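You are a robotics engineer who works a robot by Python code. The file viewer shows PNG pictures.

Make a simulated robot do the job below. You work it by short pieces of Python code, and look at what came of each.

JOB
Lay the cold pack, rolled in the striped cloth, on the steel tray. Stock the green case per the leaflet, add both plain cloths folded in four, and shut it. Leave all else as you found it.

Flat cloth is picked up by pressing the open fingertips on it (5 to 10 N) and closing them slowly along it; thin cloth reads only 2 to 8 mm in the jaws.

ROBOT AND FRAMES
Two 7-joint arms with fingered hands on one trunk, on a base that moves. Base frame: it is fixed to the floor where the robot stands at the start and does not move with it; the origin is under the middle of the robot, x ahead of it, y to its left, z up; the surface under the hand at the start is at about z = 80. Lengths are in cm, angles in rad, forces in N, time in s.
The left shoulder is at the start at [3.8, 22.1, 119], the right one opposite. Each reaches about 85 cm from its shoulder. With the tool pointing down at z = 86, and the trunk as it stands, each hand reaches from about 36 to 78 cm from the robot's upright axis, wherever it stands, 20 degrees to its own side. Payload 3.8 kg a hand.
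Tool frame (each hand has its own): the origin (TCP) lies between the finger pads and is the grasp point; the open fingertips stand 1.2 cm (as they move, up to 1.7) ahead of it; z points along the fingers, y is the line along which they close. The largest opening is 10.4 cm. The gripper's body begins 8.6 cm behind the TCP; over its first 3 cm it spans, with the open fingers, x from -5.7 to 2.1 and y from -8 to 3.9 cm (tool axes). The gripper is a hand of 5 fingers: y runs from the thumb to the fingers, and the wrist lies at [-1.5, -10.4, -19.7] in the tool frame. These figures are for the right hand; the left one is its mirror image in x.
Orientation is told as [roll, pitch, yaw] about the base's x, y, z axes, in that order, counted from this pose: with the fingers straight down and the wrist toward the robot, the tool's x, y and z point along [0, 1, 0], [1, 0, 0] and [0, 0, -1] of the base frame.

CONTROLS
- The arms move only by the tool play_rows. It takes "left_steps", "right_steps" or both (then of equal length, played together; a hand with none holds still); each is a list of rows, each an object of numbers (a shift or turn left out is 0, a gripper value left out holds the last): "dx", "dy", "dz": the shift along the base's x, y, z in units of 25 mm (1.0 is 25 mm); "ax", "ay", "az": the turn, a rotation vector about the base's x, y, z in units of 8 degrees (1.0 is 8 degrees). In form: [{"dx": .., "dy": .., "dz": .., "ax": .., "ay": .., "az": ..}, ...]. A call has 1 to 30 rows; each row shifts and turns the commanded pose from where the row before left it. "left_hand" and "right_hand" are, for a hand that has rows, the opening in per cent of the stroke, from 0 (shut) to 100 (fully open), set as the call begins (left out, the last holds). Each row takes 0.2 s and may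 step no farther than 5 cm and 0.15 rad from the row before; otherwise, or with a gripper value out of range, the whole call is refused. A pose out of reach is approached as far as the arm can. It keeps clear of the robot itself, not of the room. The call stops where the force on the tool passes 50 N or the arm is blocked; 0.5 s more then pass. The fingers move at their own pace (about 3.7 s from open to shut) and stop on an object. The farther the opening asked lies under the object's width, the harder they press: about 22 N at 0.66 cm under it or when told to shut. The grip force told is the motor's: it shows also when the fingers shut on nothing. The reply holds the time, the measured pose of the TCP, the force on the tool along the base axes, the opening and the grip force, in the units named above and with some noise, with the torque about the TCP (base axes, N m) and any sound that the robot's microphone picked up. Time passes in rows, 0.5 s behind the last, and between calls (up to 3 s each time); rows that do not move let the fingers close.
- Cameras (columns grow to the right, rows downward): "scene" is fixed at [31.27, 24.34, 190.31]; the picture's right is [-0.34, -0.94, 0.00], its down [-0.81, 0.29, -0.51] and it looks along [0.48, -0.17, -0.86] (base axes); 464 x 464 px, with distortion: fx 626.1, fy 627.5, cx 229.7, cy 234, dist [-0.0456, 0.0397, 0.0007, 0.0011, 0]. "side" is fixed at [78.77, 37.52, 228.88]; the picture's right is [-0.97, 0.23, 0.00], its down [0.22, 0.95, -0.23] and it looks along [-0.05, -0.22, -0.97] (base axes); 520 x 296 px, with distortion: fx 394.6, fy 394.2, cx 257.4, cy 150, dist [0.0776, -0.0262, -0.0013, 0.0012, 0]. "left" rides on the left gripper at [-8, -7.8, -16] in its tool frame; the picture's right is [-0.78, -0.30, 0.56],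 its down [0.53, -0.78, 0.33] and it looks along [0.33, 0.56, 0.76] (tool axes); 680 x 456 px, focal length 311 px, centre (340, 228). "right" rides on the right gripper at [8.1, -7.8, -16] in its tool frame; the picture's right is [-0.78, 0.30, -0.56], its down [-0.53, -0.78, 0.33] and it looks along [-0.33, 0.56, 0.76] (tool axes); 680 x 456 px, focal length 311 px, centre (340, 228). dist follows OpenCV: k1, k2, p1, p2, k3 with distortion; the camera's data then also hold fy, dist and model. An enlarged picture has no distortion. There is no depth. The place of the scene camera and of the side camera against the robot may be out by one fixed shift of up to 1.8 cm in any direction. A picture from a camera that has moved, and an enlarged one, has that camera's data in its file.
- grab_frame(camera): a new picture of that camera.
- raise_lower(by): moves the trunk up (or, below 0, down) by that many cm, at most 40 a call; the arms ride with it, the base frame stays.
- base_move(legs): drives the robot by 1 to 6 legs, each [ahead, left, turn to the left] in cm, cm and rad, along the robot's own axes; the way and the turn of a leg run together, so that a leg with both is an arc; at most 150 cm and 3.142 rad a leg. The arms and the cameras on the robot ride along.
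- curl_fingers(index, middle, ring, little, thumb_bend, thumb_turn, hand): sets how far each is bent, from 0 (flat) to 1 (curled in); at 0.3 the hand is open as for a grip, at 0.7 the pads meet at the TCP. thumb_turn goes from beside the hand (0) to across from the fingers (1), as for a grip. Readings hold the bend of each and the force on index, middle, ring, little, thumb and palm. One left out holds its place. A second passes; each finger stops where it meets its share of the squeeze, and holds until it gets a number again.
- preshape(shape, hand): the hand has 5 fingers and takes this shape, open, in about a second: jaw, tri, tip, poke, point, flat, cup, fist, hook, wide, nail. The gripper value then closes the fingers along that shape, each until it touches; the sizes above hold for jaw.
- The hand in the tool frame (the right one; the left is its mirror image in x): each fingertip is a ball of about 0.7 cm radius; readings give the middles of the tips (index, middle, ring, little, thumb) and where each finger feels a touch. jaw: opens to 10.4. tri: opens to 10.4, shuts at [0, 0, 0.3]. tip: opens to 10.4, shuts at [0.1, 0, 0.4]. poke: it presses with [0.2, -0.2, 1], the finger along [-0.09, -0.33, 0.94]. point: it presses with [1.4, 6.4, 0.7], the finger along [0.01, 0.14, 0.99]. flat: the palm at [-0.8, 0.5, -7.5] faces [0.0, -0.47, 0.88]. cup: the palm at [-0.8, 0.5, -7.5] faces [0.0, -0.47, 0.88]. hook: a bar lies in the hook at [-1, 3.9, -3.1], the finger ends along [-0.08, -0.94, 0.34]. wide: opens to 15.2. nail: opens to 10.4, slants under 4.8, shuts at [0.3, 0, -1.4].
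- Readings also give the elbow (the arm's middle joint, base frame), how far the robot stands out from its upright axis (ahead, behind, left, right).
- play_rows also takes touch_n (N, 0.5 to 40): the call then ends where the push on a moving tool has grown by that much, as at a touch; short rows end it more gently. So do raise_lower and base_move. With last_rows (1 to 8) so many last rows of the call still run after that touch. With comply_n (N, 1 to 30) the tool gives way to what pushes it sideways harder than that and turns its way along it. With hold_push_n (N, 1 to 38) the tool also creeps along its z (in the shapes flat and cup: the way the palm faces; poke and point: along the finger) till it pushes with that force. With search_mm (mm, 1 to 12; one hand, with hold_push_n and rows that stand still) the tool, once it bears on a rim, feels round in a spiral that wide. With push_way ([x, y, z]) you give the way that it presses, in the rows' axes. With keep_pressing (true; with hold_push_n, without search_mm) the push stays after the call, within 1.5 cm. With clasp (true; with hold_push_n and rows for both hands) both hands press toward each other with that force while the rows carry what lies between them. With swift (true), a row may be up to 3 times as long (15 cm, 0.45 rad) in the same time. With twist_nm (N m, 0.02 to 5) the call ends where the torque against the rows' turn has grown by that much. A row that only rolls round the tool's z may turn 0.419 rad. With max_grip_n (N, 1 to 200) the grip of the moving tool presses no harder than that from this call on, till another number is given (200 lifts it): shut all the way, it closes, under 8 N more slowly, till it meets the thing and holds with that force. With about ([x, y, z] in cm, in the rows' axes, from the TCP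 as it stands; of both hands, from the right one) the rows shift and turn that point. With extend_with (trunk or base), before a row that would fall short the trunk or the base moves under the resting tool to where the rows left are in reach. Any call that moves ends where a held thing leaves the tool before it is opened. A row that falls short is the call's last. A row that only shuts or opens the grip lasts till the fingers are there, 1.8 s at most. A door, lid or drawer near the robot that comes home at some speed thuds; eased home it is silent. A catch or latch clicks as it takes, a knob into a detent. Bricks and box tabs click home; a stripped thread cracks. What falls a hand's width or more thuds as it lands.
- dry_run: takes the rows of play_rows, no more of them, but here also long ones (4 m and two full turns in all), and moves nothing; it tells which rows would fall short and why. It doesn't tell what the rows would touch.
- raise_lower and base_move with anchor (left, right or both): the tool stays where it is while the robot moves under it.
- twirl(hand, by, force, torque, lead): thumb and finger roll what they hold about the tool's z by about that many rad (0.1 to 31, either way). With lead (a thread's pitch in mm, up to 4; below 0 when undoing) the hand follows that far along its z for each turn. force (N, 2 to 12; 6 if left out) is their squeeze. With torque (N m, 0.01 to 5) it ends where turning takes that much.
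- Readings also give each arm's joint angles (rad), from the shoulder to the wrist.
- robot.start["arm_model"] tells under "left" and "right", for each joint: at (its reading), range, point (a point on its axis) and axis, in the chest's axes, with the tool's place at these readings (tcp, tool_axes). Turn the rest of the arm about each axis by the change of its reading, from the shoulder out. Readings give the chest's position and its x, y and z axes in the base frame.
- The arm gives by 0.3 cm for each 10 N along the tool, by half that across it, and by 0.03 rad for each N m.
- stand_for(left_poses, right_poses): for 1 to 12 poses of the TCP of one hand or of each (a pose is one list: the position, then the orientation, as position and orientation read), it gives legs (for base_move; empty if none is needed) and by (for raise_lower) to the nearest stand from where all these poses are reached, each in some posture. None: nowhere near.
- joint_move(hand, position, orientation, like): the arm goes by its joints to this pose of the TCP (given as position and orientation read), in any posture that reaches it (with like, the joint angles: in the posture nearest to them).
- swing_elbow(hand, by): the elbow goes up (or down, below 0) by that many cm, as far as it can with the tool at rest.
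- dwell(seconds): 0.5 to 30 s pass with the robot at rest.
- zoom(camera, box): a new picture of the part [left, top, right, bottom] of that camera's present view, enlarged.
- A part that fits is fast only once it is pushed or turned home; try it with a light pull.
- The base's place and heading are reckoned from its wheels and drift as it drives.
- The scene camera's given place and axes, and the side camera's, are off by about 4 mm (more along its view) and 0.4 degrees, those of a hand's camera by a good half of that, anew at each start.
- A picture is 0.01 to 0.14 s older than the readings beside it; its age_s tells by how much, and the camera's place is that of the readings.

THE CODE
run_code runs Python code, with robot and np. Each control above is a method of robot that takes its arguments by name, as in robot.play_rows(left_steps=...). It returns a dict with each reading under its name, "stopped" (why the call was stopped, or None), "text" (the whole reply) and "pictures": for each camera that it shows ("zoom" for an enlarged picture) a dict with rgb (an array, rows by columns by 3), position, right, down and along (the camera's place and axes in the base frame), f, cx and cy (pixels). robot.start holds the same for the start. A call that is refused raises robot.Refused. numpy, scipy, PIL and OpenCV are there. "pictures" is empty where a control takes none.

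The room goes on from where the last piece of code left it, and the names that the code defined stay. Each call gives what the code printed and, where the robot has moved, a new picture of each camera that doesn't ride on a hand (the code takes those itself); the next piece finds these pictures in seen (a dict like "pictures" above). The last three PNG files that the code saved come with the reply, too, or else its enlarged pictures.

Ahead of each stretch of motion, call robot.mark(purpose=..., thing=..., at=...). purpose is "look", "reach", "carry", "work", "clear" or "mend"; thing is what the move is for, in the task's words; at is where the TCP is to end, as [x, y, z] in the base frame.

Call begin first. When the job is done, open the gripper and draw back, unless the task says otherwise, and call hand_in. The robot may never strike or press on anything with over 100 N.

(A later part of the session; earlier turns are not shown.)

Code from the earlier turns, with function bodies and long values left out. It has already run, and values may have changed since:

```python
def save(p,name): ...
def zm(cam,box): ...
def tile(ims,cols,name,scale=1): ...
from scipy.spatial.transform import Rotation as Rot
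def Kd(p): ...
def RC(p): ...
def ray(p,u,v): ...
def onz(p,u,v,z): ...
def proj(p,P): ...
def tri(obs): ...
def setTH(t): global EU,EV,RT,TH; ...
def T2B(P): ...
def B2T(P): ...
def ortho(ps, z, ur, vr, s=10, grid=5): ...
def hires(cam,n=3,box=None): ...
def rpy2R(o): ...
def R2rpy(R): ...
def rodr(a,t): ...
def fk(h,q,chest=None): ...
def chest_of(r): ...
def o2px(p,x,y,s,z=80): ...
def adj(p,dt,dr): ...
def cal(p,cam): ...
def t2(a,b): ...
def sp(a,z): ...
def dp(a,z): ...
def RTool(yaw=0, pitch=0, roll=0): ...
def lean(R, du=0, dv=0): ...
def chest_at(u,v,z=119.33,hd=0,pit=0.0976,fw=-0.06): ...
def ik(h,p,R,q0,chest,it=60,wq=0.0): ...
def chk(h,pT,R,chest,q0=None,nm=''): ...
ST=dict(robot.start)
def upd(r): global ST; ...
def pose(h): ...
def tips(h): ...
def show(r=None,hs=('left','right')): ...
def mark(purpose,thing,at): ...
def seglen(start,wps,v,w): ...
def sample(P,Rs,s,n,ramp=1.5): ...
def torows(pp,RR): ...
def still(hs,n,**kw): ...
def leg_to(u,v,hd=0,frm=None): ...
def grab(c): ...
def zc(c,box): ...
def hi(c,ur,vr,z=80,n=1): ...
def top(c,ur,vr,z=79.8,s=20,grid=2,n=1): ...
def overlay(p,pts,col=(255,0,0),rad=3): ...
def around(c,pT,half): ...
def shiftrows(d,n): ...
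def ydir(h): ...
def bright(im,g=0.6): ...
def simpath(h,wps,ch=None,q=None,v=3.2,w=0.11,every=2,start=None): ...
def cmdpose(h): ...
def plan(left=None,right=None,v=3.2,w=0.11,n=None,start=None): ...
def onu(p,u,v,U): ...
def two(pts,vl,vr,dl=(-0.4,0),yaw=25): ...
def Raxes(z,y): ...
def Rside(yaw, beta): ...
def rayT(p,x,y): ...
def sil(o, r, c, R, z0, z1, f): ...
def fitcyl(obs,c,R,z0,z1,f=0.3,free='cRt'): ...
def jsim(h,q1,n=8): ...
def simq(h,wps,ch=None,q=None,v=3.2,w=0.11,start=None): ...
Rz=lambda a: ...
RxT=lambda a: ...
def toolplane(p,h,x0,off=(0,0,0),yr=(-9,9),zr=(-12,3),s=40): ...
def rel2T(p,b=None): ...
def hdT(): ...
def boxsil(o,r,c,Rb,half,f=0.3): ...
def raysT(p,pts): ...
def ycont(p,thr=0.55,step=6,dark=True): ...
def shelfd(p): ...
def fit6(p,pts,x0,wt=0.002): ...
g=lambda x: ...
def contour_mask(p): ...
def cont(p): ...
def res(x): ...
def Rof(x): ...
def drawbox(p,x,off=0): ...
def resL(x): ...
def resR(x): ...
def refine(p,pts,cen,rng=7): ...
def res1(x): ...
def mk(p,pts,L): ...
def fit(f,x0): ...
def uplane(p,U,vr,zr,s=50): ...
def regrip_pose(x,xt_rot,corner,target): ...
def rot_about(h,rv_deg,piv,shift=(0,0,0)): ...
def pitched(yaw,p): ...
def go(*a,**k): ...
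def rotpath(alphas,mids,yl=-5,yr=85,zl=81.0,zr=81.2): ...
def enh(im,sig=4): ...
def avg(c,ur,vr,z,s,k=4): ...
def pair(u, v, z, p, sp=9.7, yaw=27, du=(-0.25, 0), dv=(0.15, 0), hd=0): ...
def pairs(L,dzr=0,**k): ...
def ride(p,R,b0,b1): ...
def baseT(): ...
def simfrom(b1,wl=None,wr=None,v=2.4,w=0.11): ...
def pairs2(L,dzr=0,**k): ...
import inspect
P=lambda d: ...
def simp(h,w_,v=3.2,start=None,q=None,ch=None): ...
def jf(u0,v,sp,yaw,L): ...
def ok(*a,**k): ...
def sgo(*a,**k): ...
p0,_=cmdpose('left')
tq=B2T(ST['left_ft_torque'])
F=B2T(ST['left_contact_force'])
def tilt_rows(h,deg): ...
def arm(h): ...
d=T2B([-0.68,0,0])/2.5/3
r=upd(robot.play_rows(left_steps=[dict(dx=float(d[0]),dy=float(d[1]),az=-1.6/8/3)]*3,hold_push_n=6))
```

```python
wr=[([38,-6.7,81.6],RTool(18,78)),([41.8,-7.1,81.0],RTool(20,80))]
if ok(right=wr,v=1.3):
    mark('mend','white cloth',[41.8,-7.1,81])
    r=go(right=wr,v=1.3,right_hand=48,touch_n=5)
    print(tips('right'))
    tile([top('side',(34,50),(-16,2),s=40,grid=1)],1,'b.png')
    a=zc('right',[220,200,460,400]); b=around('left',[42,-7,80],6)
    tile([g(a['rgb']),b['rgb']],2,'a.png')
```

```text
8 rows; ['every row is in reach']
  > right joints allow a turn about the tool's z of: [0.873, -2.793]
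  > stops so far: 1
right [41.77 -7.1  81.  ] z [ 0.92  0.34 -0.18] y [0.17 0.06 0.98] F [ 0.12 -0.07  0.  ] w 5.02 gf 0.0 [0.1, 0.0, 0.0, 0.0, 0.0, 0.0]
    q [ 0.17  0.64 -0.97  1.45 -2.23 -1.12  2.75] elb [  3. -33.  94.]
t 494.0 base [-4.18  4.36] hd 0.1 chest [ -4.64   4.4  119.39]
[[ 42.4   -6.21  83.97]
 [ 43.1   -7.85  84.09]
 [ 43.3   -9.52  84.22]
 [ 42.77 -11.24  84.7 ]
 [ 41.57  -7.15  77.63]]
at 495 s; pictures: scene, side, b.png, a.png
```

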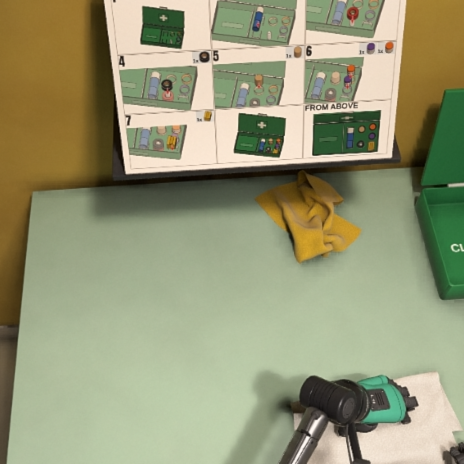

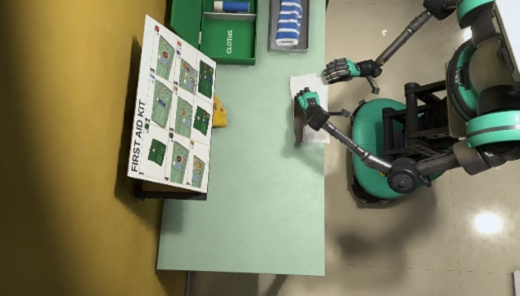

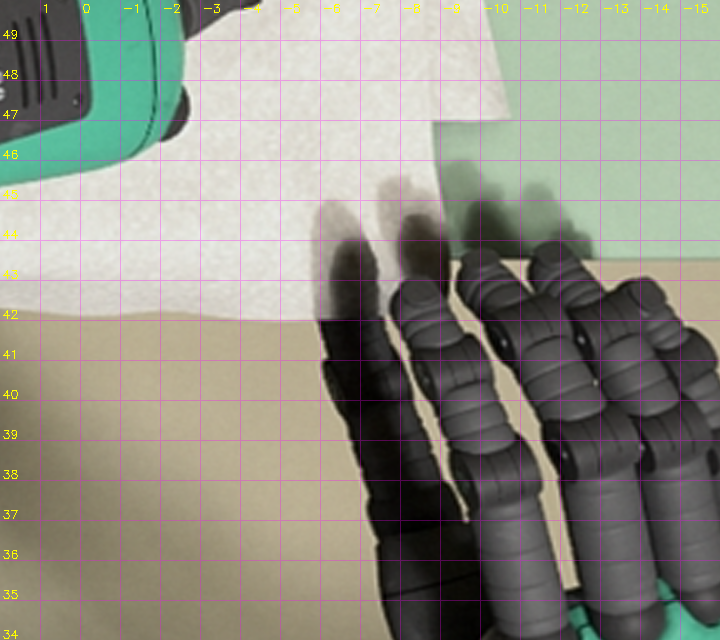

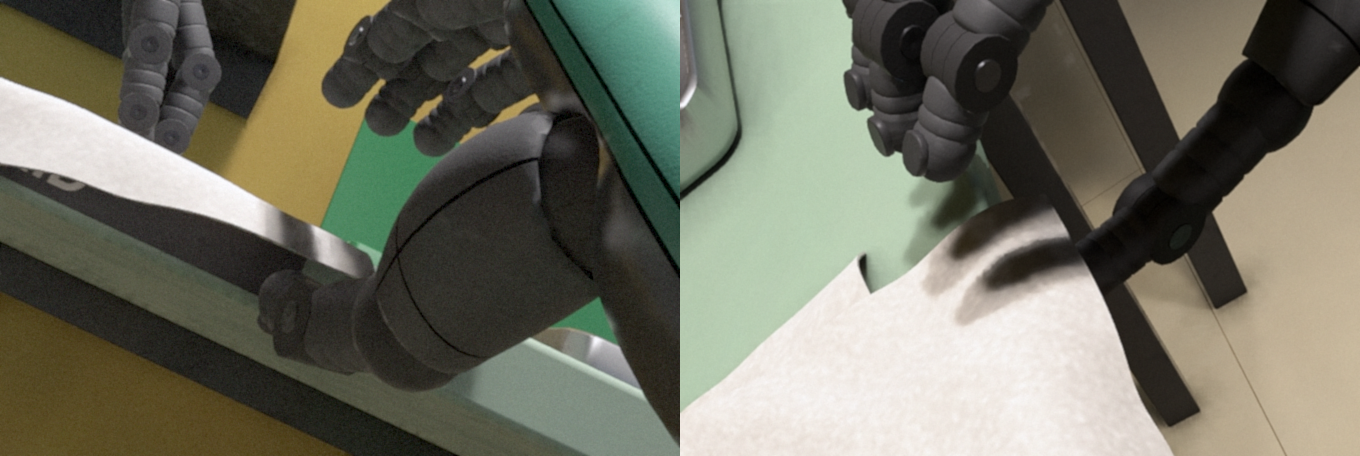

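```python
r=upd(robot.play_rows(right_steps=shiftrows([0.05,0,-0.25],3)+[{'dx':0}]*7,right_hand=0,max_grip_n=18)); show(r,['right'])
a=zc('right',[220,200,460,400]); b=around('left',[42,-7,80],6)
tile([g(a['rgb']),b['rgb']],2,'a.png')
```

```text
> right joints allow a turn about the tool's z of: [0.873, -2.793]
  > stops so far: 1
right [41.81 -7.09 80.83] z [ 0.92  0.34 -0.18] y [0.17 0.06 0.98] F [-0.87 -0.24  1.3 ] w 0.0 gf 7.9 [0.1, 0.0, 0.1, 0.0, 1.8, 0.0]
    q [ 0.17  0.63 -0.98  1.44 -2.23 -1.12  2.75] elb [  3. -33.  94.]
t 501.0 base [-4.18  4.36] hd 0.1 chest [ -4.67   4.39 119.39]
at 501 s; pictures: scene, side, a.png
```

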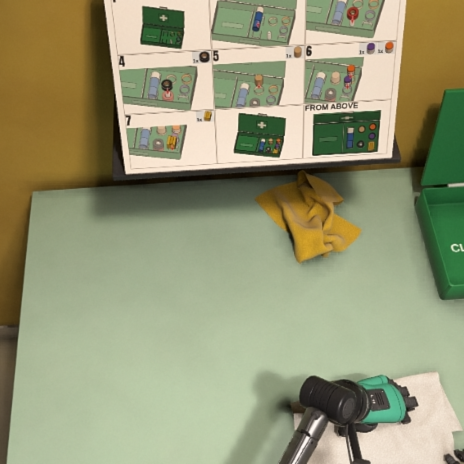

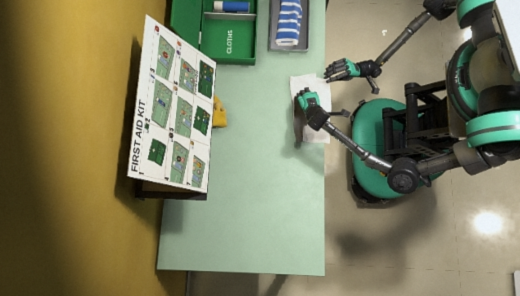

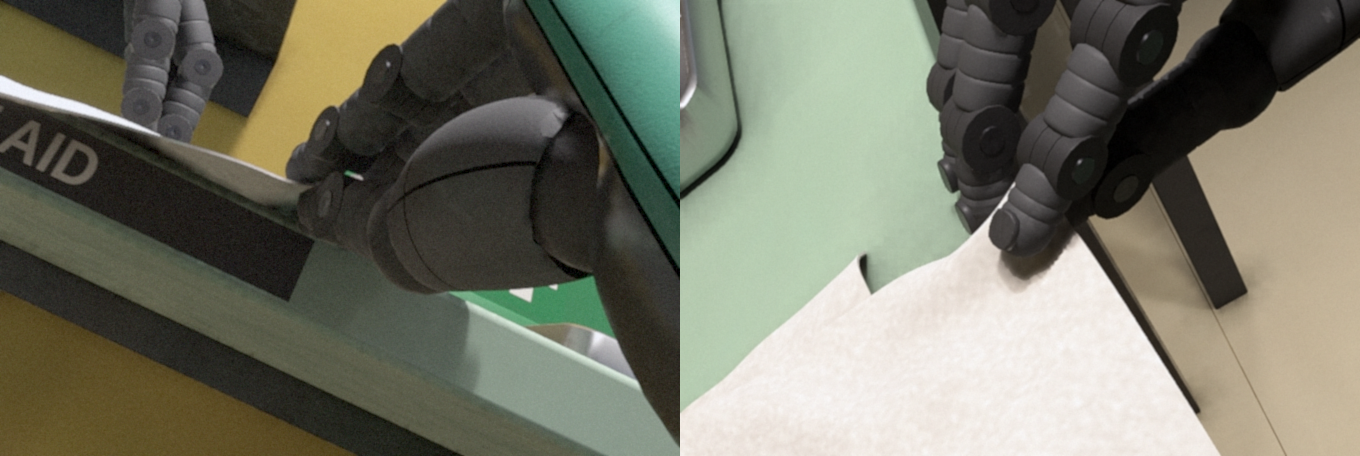

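```python
wl=[([48.4,5.3,84],RTool(-79,2)),([46,9,88.5],RTool(-50,8)),([41,14,90],RTool(0,28)),([36.8,16.5,86],RTool(4,58)),([37,17,81.8],RTool(-12,77)),([41.3,17,81],RTool(-20,80))]
Q,PP=simp('left',wl,v=2.6)
if ok(left=wl,v=2.6,w=0.13):
    mark('mend','white cloth',[41.3,17,81])
    r=go(left=wl,v=2.6,w=0.13,left_hand=48)
    print(tips('left'))
    tile([top('side',(34,58),(-12,26),s=30,grid=1)],1,'b.png')
    a=zc('left',[220,200,460,400]); b=grab('right')
    tile([g(a['rgb']),g(b['rgb'])],2,'a.png')
```

```text
left n 28 end [ 0.14  0.66 -0.95  1.46 -2.25 -1.13  2.77] E 0.00 dq 0.27 mg [0.9  0.73 1.61 0.19 0.62 0.8  0.24] j6 -1.21..-0.90 wr [21.9 25.7 74.1] elb [ 2. 42. 95.]
23 rows; ['every row is in reach']
  > left joints allow a turn about the tool's z of: [2.793, -0.698]
  > stops so far: 1
left [41.4  17.07 81.14] z [ 0.92 -0.34 -0.18] y [ 0.17 -0.06  0.98] F [-0.63 -1.84 -1.7 ] w 4.91 gf 0.1 [0.0, 0.1, 0.1, 0.1, 0.0, 0.0]
    q [ 0.15  0.67 -0.96  1.47 -2.24 -1.13  2.76] elb [ 2. 43. 95.]
t 509.4 base [-4.18  4.36] hd 0.1 chest [ -4.63   4.4  119.42]
[[42.08 16.17 84.3 ]
 [42.69 17.74 84.17]
 [42.87 19.52 84.37]
 [42.36 21.18 84.81]
 [41.13 17.16 77.9 ]]
at 509 s; pictures: scene, side, b.png, a.png
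```

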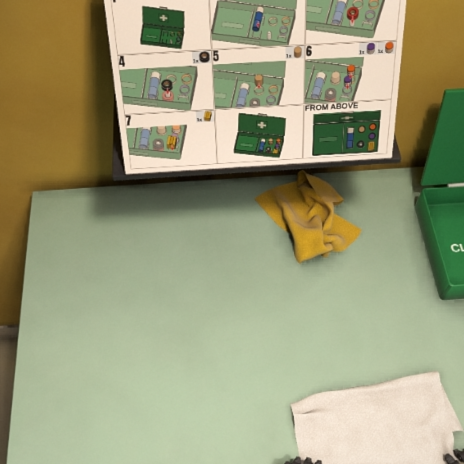

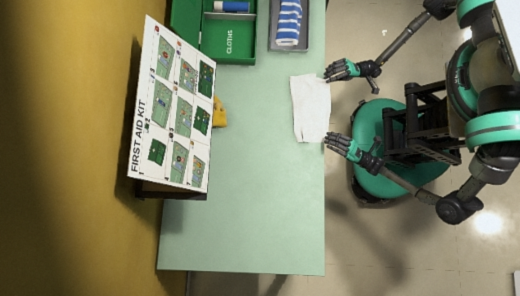

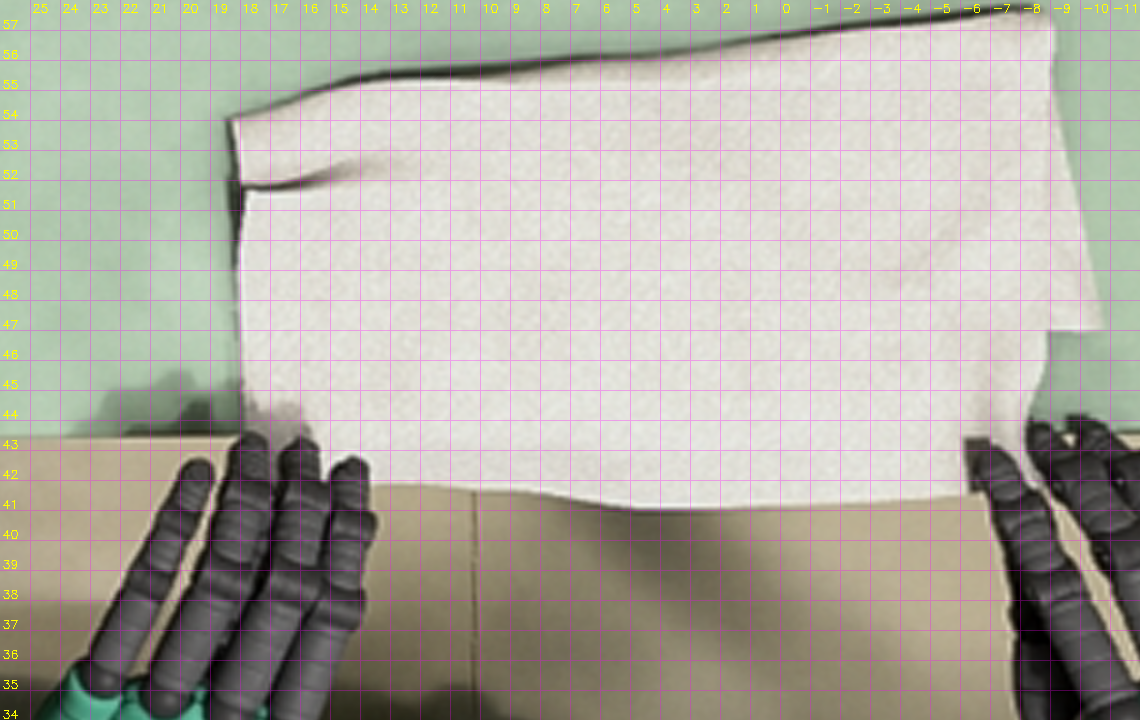

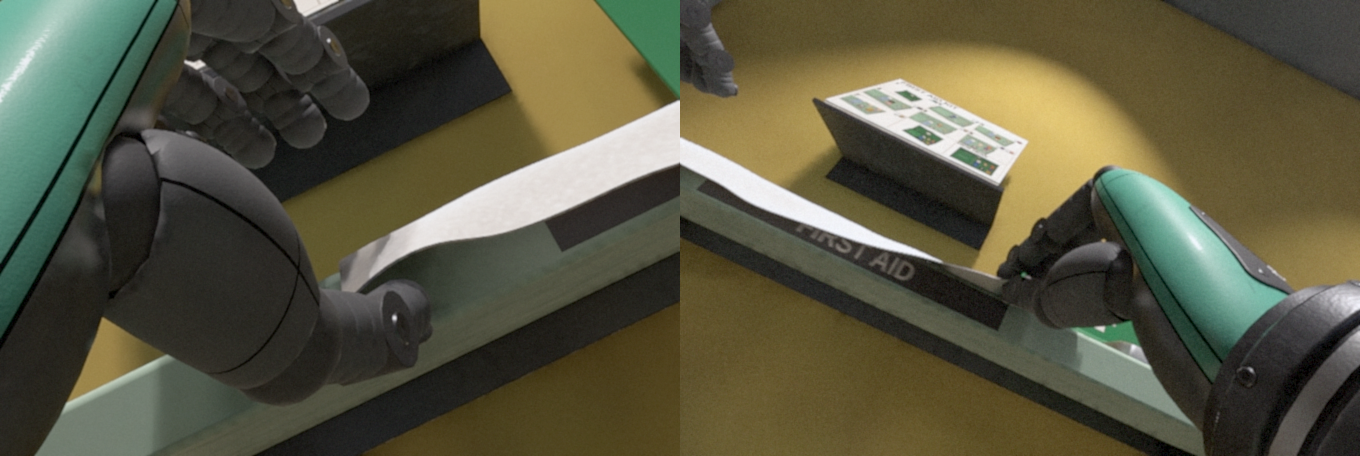

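```python
r=upd(robot.play_rows(left_steps=shiftrows([0.2,0,-0.3],3)+[{'dx':0}]*8,left_hand=0,max_grip_n=18)); show(r)
a=zc('left',[220,200,460,400]); b=zc('right',[220,200,460,400])
tile([g(a['rgb']),g(b['rgb'])],2,'a.png')
wl,wr=pairs([(42.3,5,84,78),(47,5,97,62),(49.5,5,111,52)],sp=24.2,yaw=18)
simp('left',wl,v=2.6); simp('right',wr,v=2.6); ok(wl,wr,v=2.6)
```

```text
> left joints allow a turn about the tool's z of: [2.793, -0.698]
  > stops so far: 1
left [41.48 16.97 80.75] z [ 0.92 -0.34 -0.18] y [ 0.17 -0.06  0.98] F [-2.86 -2.04 -1.3 ] w 0.0 gf 10.9 [0.1, 0.1, 0.0, 0.0, 2.4, 0.0]
    q [ 0.16  0.66 -0.97  1.45 -2.24 -1.13  2.77] elb [ 3. 42. 95.]
right [41.83 -7.08 80.79] z [ 0.92  0.34 -0.18] y [0.17 0.06 0.98] F [-0.24 -0.27  1.  ] w 0.0 gf 7.5 [0.0, 0.0, 0.0, 0.0, 1.1, 0.0]
    q [ 0.17  0.63 -0.98  1.44 -2.23 -1.12  2.75] elb [  3. -33.  94.]
t 512.7 base [-4.19  4.35] hd 0.1 chest [ -4.65   4.4  119.42]
left n 15 end [ 0.63  1.05 -0.65  2.34 -0.08 -0.78  1.32] E 0.00 dq 0.28 mg [1.19 1.06 1.6  0.17 0.62 0.87 0.23] j6 -1.13..-0.50 wr [ 28.6  25.2 114.2] elb [ 10.  51. 106.]
right n 15 end [ 0.64  0.97 -0.65  2.33 -0.08 -0.81  1.27] E 0.00 dq 0.29 mg [1.2  1.03 1.59 0.18 0.63 0.88 0.25] j6 -1.12..-0.49 wr [ 28.9 -15.1 114.2] elb [ 11. -41. 105.]
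14 rows; ['every row is in reach']
at 513 s; pictures: scene, side, a.png
```

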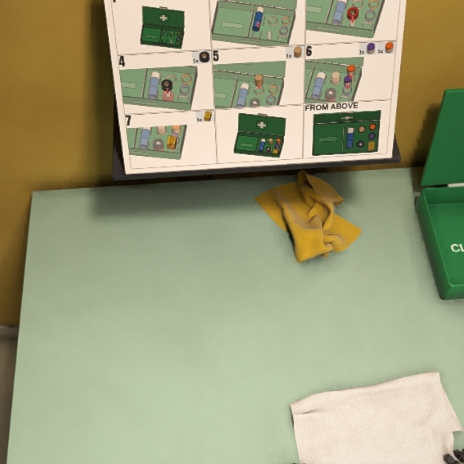

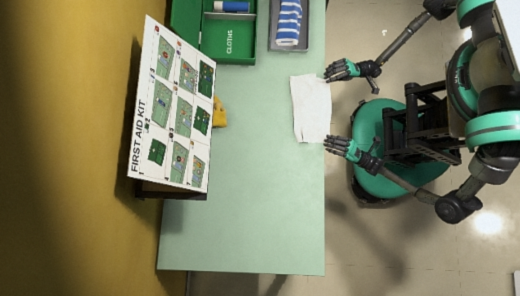

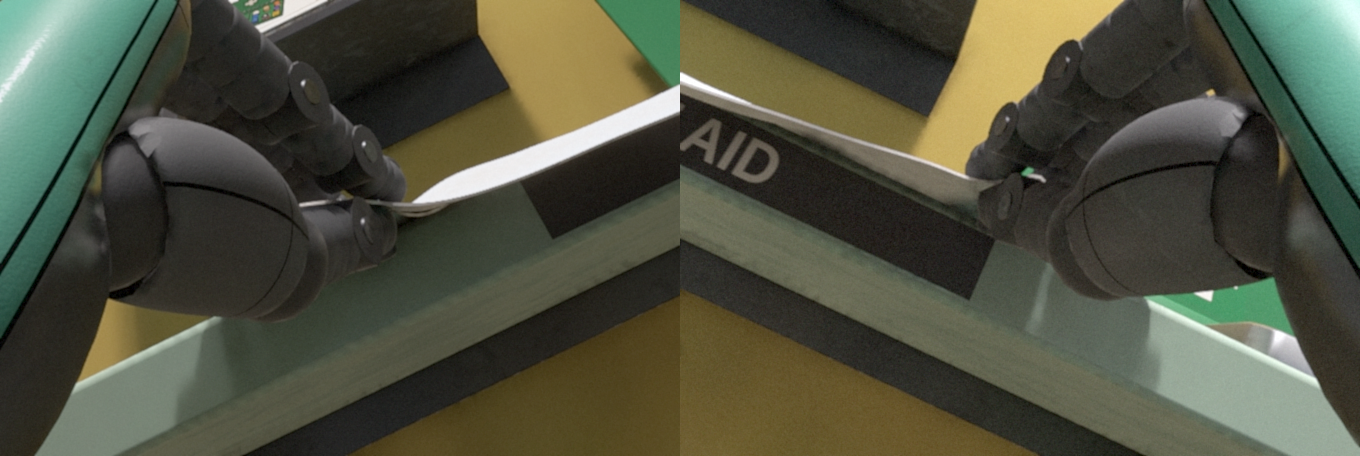

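```python
mark('mend','white cloth',[49.5,5,111])
wl,wr=pairs([(41.7,4.9,82,80),(43.5,4.9,87,74)],sp=24.0,yaw=20)
r=sgo(wl,wr,v=1.6)
a=grab('left'); b=grab('right')
tile([g(a['rgb']),g(b['rgb'])],2,'a.png')
```

```text
6 rows; ['every row is in reach']
  > left joints allow a turn about the tool's z of: [4.363, -2.967]
  > right joints allow a turn about the tool's z of: [2.618, -4.538]
  > stops so far: 1
left [43.34 17.03 86.99] z [ 0.9  -0.33 -0.26] y [ 0.26 -0.06  0.96] F [-0.93 -2.23 -1.8 ] w 0.0 gf 8.1 [0.0, 0.1, 0.1, 0.0, 0.1, 0.0]
    q [ 0.12  0.79 -0.87  1.77 -2.03 -0.89  2.62] elb [ 2. 46. 97.]
right [43.52 -7.14 86.96] z [ 0.9   0.34 -0.26] y [0.26 0.06 0.96] F [-0.01  0.41 -0.1 ] w 0.0 gf 8.2 [0.0, 0.0, 0.1, 0.0, 0.1, 0.1]
    q [ 0.13  0.76 -0.88  1.76 -2.04 -0.89  2.59] elb [  2. -36.  96.]
t 514.4 base [-4.18  4.36] hd 0.1 chest [ -4.59   4.39 119.41]
at 514 s; pictures: scene, side, a.png
```

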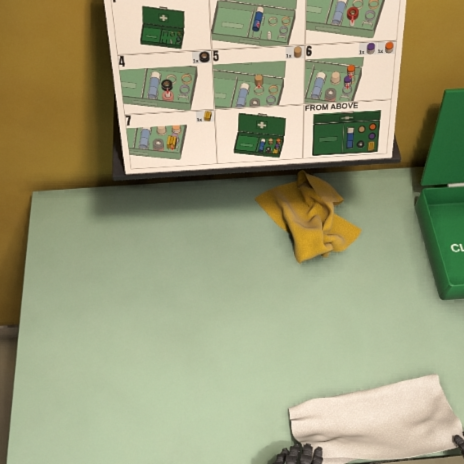

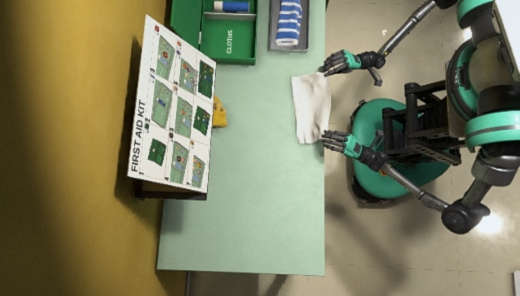

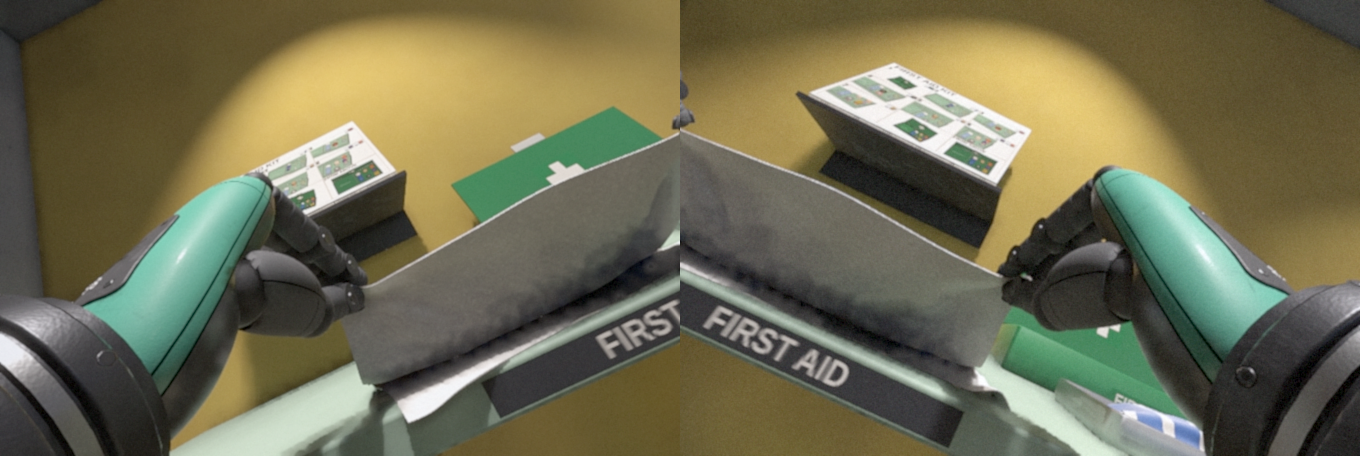

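```python
wl,wr=pairs([(48.5,4.9,96,62),(52,4.9,104,52),(50,4.9,110.5,46)],sp=24.0,yaw=18)
r=sgo(wl,wr,v=2.2)
a=grab('left'); b=grab('right')
tile([g(a['rgb']),g(b['rgb'])],2,'a.png')
tile([around('scene',[53,5,95],24)['rgb'],around('side',[53,5,95],24)['rgb']],2,'b.png',scale=1.4)
```

```text
14 rows; ['every row is in reach']
  > left joints allow a turn about the tool's z of: [0.698, -1.396]
  > right joints allow a turn about the tool's z of: [1.396, -0.698]
  > stops so far: 1
left [ 49.73  17.07 110.45] z [ 0.68 -0.3  -0.67] y [ 0.69 -0.06  0.72] F [-0.24 -1.   -1.4 ] w 0.0 gf 8.3 [0.0, 0.1, 0.1, 0.0, 0.0, 0.0]
    q [ 0.78  1.07 -0.74  2.32  0.11 -0.84  1.28] elb [ 11.  51. 108.]
right [ 49.94  -7.1  110.54] z [ 0.67  0.31 -0.67] y [0.69 0.05 0.72] F [ 0.19  0.05 -0.1 ] w 0.0 gf 8.2 [0.0, 0.0, 0.0, 0.0, 0.0, 0.1]
    q [ 0.79  1.01 -0.74  2.31  0.11 -0.88  1.25] elb [ 12. -41. 107.]
t 517.6 base [-4.18  4.36] hd 0.1 chest [ -4.59   4.38 119.37]
at 518 s; pictures: scene, side, a.png, b.png
```

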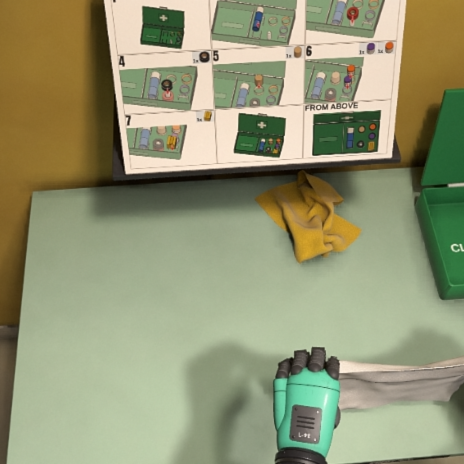

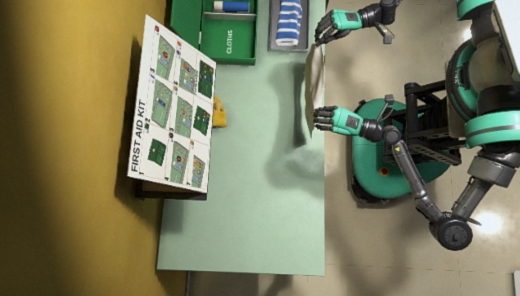

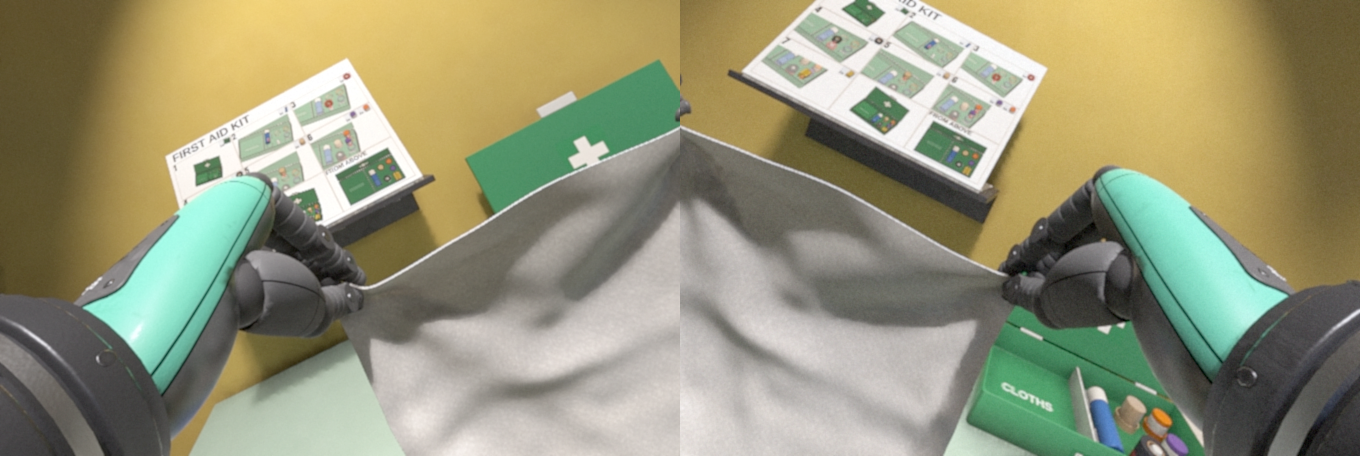

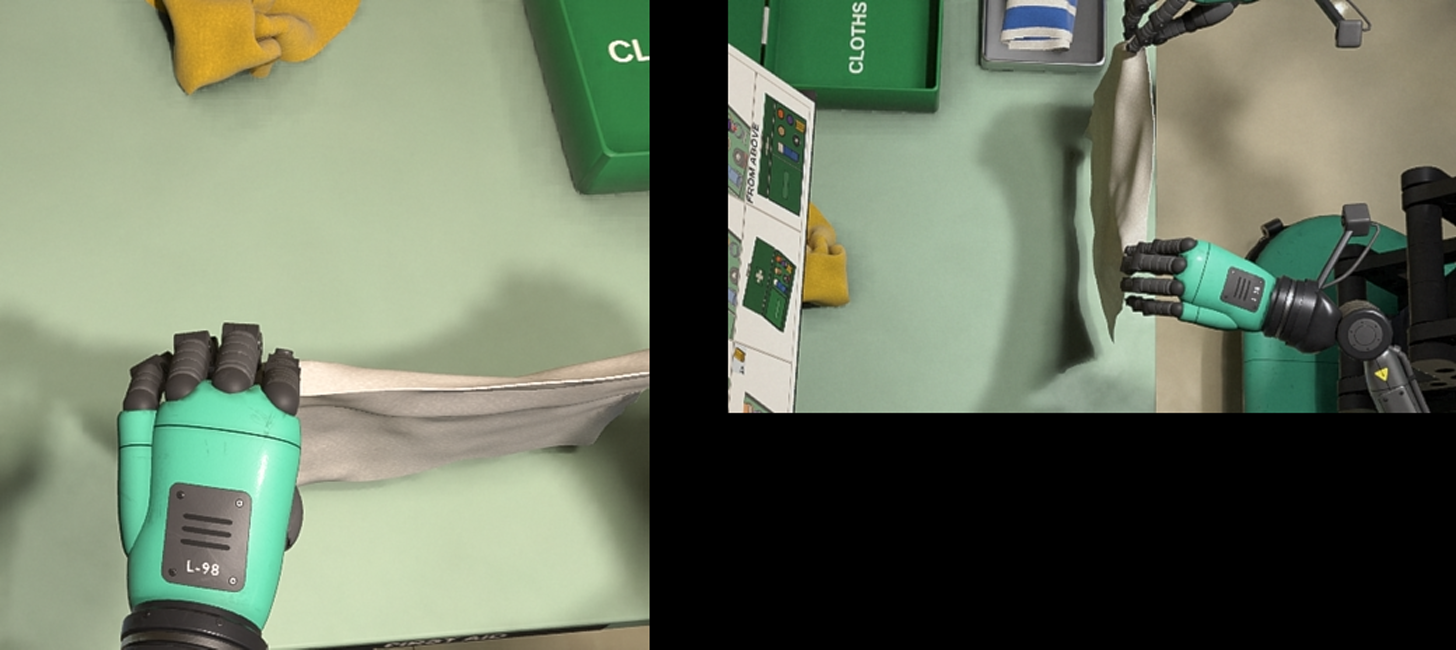

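```python
mark('work','white cloth',[67,4.9,93])
wl,wr=pairs([(53,4.9,107.5,42),(58.5,4.9,102,38),(64,4.9,96.5,35),(67,4.9,93,35)],sp=24.0,yaw=18)
simp('left',wl,v=1.8); simp('right',wr,v=1.8)
r=sgo(wl,wr,v=1.8)
a=grab('left'); b=grab('right')
tile([g(a['rgb']),g(b['rgb'])],2,'a.png')
tile([top('scene',(44,76),(-14,24),s=20,grid=2),top('side',(44,76),(-14,24),s=20,grid=2)],2,'b.png')
```

```text
left n 16 end [ 0.94  0.62 -0.97  1.39  0.2  -0.42  1.06] E 0.00 dq 0.08 mg [1.93 1.02 1.59 0.19 2.64 1.17 1.72] j6 -0.84..-0.42 wr [ 47.9  25.  102.1] elb [ 19.  41. 104.]
right n 16 end [ 0.94  0.58 -0.96  1.37  0.18 -0.43  1.05] E 0.00 dq 0.08 mg [1.94 0.98 1.6  0.2  2.65 1.13 1.75] j6 -0.88..-0.43 wr [ 48.2 -15.1 102.1] elb [ 20. -32. 103.]
15 rows; ['every row is in reach']
  > left joints allow a turn about the tool's z of: [1.571, -2.443]
  > right joints allow a turn about the tool's z of: [2.269, -1.571]
  > stops so far: 1
left [66.75 17.04 93.11] z [ 0.54 -0.31 -0.79] y [ 0.81 -0.06  0.58] F [-0.27 -0.9  -1.2 ] w 0.0 gf 8.2 [0.0, 0.0, 0.0, 0.1, 0.0, 0.1]
    q [ 0.94  0.62 -0.97  1.39  0.22 -0.41  1.04] elb [ 19.  41. 104.]
right [67.04 -7.06 92.96] z [ 0.54  0.3  -0.78] y [0.81 0.06 0.58] F [ 0.   0.  -0.1] w 0.0 gf 7.8 [0.0, 0.0, 0.0, 0.0, 0.0, 0.0]
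    q [ 0.94  0.57 -0.95  1.38  0.18 -0.43  1.04] elb [ 20. -32. 103.]
t 522.0 base [-4.18  4.36] hd 0.1 chest [ -4.59   4.39 119.36]
at 522 s; pictures: scene, side, a.png, b.png
```

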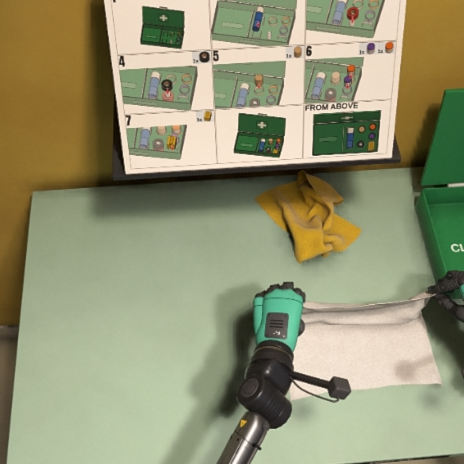

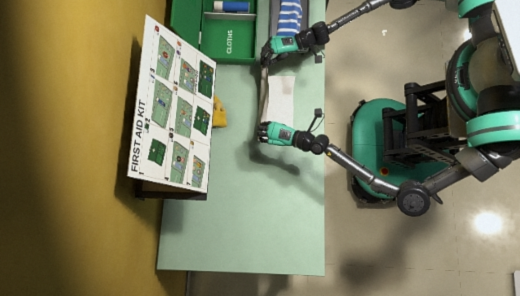

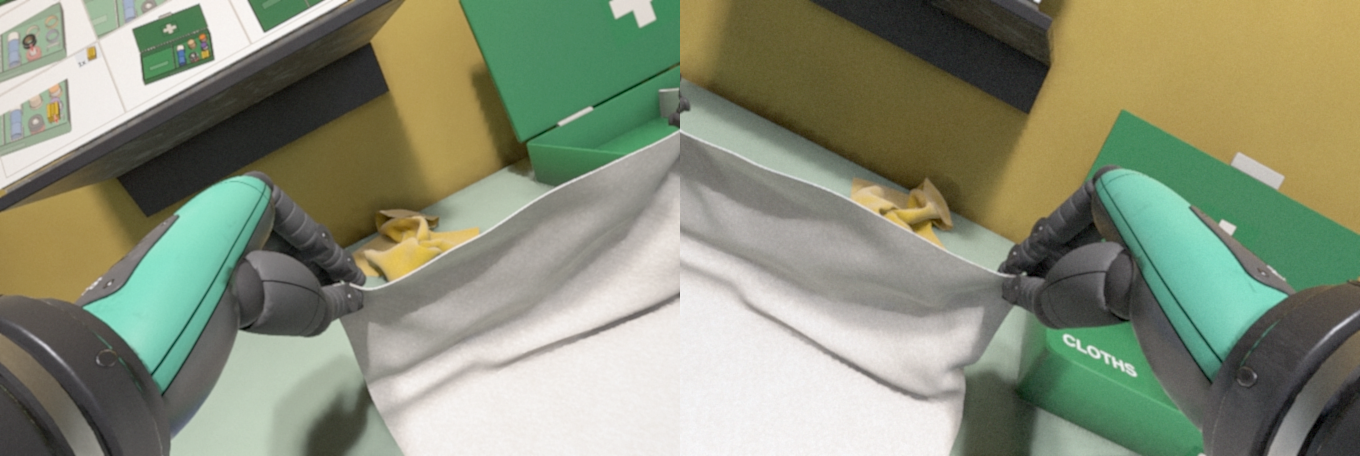

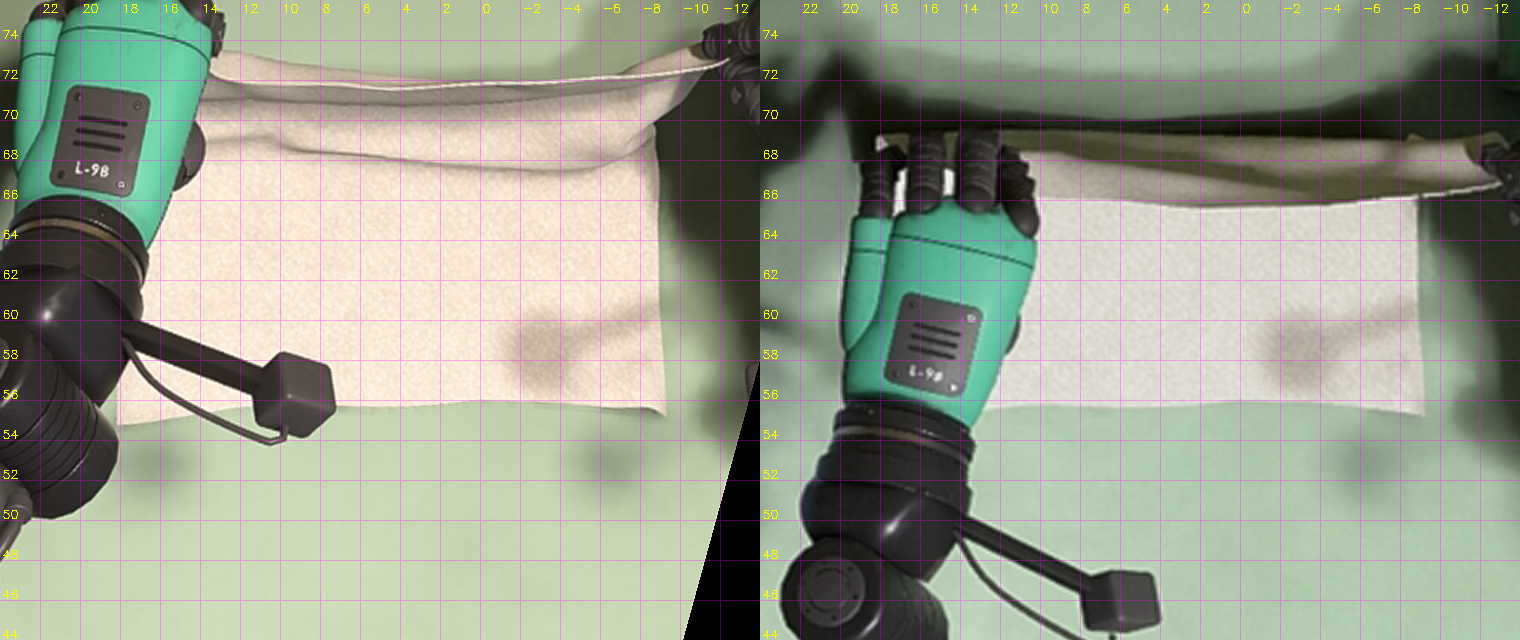

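```python
mark('work','white cloth',[55.6,4.9,82.4])
wl,wr=pairs([(69,4.9,93.3,35),(65,4.9,92.6,37),(60.7,4.9,89.3,40),(58,4.9,85.8,40)],sp=24.2,yaw=18)
r=sgo(wl,wr,v=1.6)
a=grab('left'); b=grab('right')
tile([g(a['rgb']),g(b['rgb'])],2,'a.png')
tile([top('scene',(44,76),(-14,24),s=20,grid=2),top('side',(44,76),(-14,24),s=20,grid=2)],2,'b.png')
```

```text
12 rows; ['every row is in reach']
  > left joints allow a turn about the tool's z of: [5.411, -1.92]
  > right joints allow a turn about the tool's z of: [1.745, -5.411]
  > stops so far: 1
left [57.78 17.15 85.81] z [ 0.6  -0.31 -0.74] y [ 0.76 -0.05  0.65] F [ 0.24 -0.87 -1.1 ] w 0.0 gf 7.5 [0.0, 0.1, 0.1, 0.0, 0.0, 0.0]
    q [ 0.43  0.6  -0.66  1.65 -0.31 -0.35  1.22] elb [10. 41. 96.]
right [58.03 -7.2  85.8 ] z [ 0.6   0.3  -0.74] y [0.76 0.06 0.64] F [0.14 0.25 0.2 ] w 0.0 gf 8.4 [0.0, 0.0, 0.0, 0.0, 0.0, 0.0]
    q [ 0.45  0.57 -0.67  1.63 -0.32 -0.36  1.21] elb [ 10. -32.  96.]
t 525.0 base [-4.18  4.36] hd 0.1 chest [ -4.59   4.39 119.38]
at 525 s; pictures: scene, side, a.png, b.png
```

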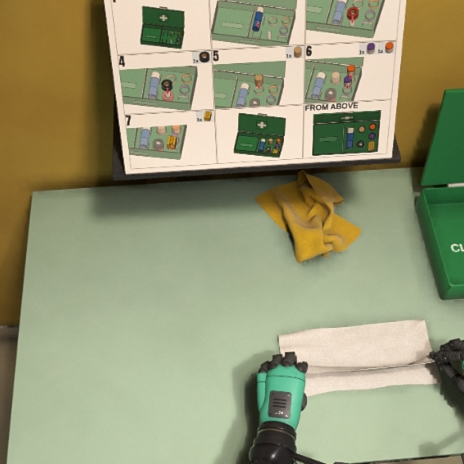

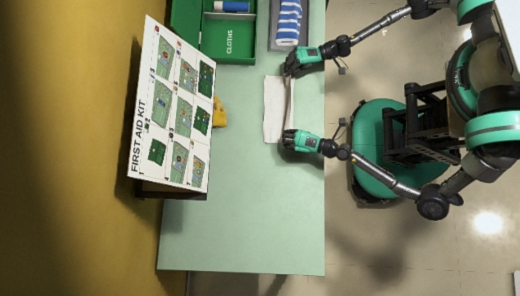

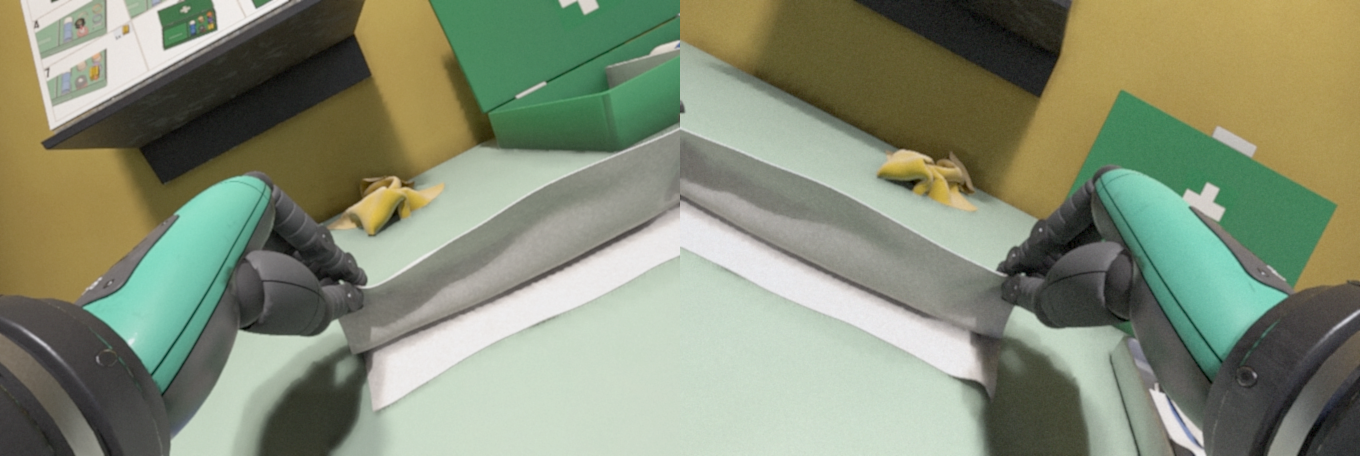

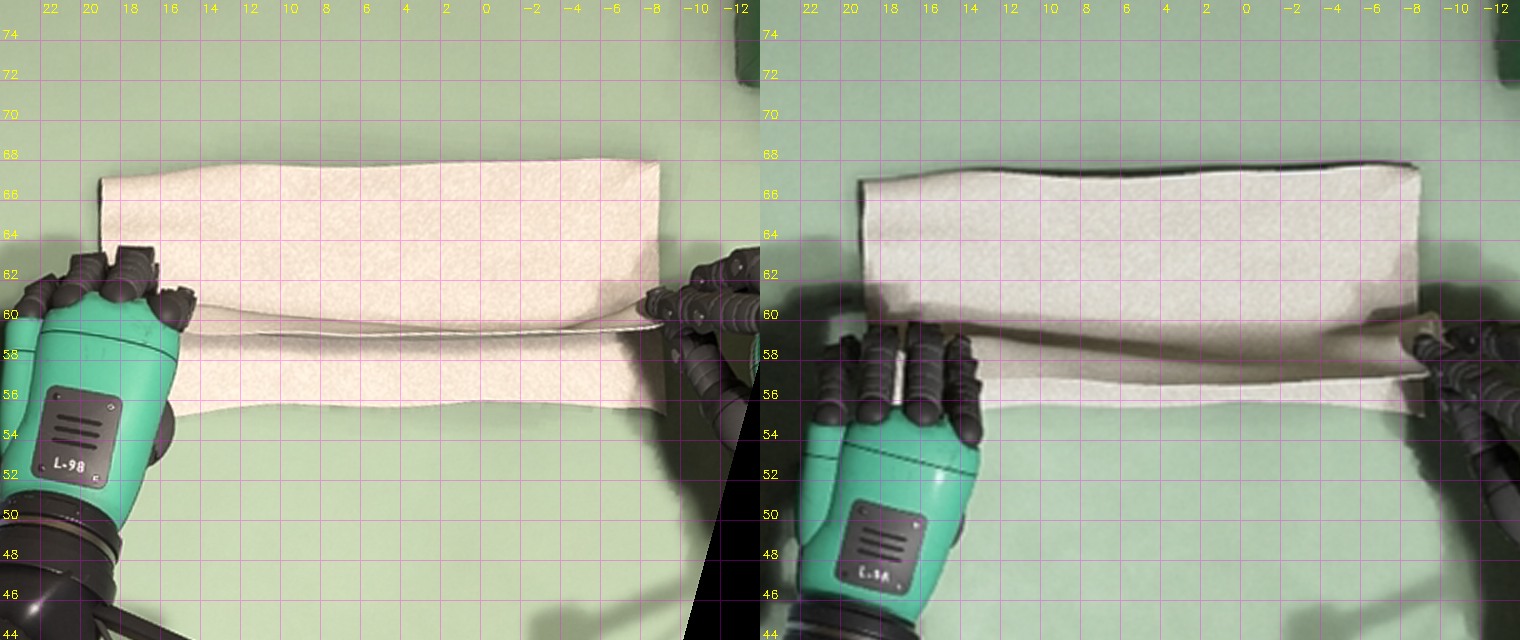

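```python
wl,wr=pairs([(60.5,4.9,90.3,40),(66,4.9,93.2,37),(70.5,4.9,92.5,35),(72,4.9,90.6,33)],sp=24.2,yaw=18)
simp('left',wl,v=1.8); simp('right',wr,v=1.8)
r=sgo(wl,wr,v=1.8)
a=grab('left'); b=grab('right')
tile([g(a['rgb']),g(b['rgb'])],2,'a.png')
tile([top('scene',(48,80),(-14,24),s=20,grid=2),top('side',(48,80),(-14,24),s=20,grid=2)],2,'b.png')
```

```text
left n 13 end [ 1.11  0.47 -1.12  1.02  0.37 -0.26  0.97] E 0.00 dq 0.11 mg [1.58 0.87 1.44 0.85 2.49 1.57 1.78] j6 -0.43..-0.26 wr [ 53.3  25.1 100.4] elb [ 23.  37. 106.]
right n 13 end [ 1.11  0.43 -1.1   1.    0.36 -0.27  0.96] E 0.00 dq 0.11 mg [1.6  0.84 1.46 0.86 2.51 1.56 1.79] j6 -0.45..-0.27 wr [ 53.5 -15.2 100.3] elb [ 23. -28. 105.]
12 rows; ['every row is in reach']
  > left joints allow a turn about the tool's z of: [0.873, -1.571]
  > right joints allow a turn about the tool's z of: [1.571, -0.698]
  > stops so far: 1
left [71.79 17.15 90.64] z [ 0.51 -0.31 -0.8 ] y [ 0.83 -0.06  0.55] F [-0.07 -0.85 -1.1 ] w 0.0 gf 8.4 [0.0, 0.0, 0.0, 0.1, 0.0, 0.0]
    q [ 1.1   0.47 -1.11  1.02  0.38 -0.26  0.95] elb [ 23.  37. 106.]
right [72.   -7.22 90.58] z [ 0.52  0.31 -0.8 ] y [0.83 0.05 0.56] F [-0.07 -0.12  0.  ] w 0.0 gf 8.4 [0.1, 0.0, 0.0, 0.0, 0.0, 0.0]
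    q [ 1.09  0.43 -1.08  1.    0.33 -0.27  0.97] elb [ 23. -28. 105.]
t 528.2 base [-4.18  4.36] hd 0.1 chest [ -4.59   4.39 119.36]
at 529 s; pictures: scene, side, a.png, b.png
```

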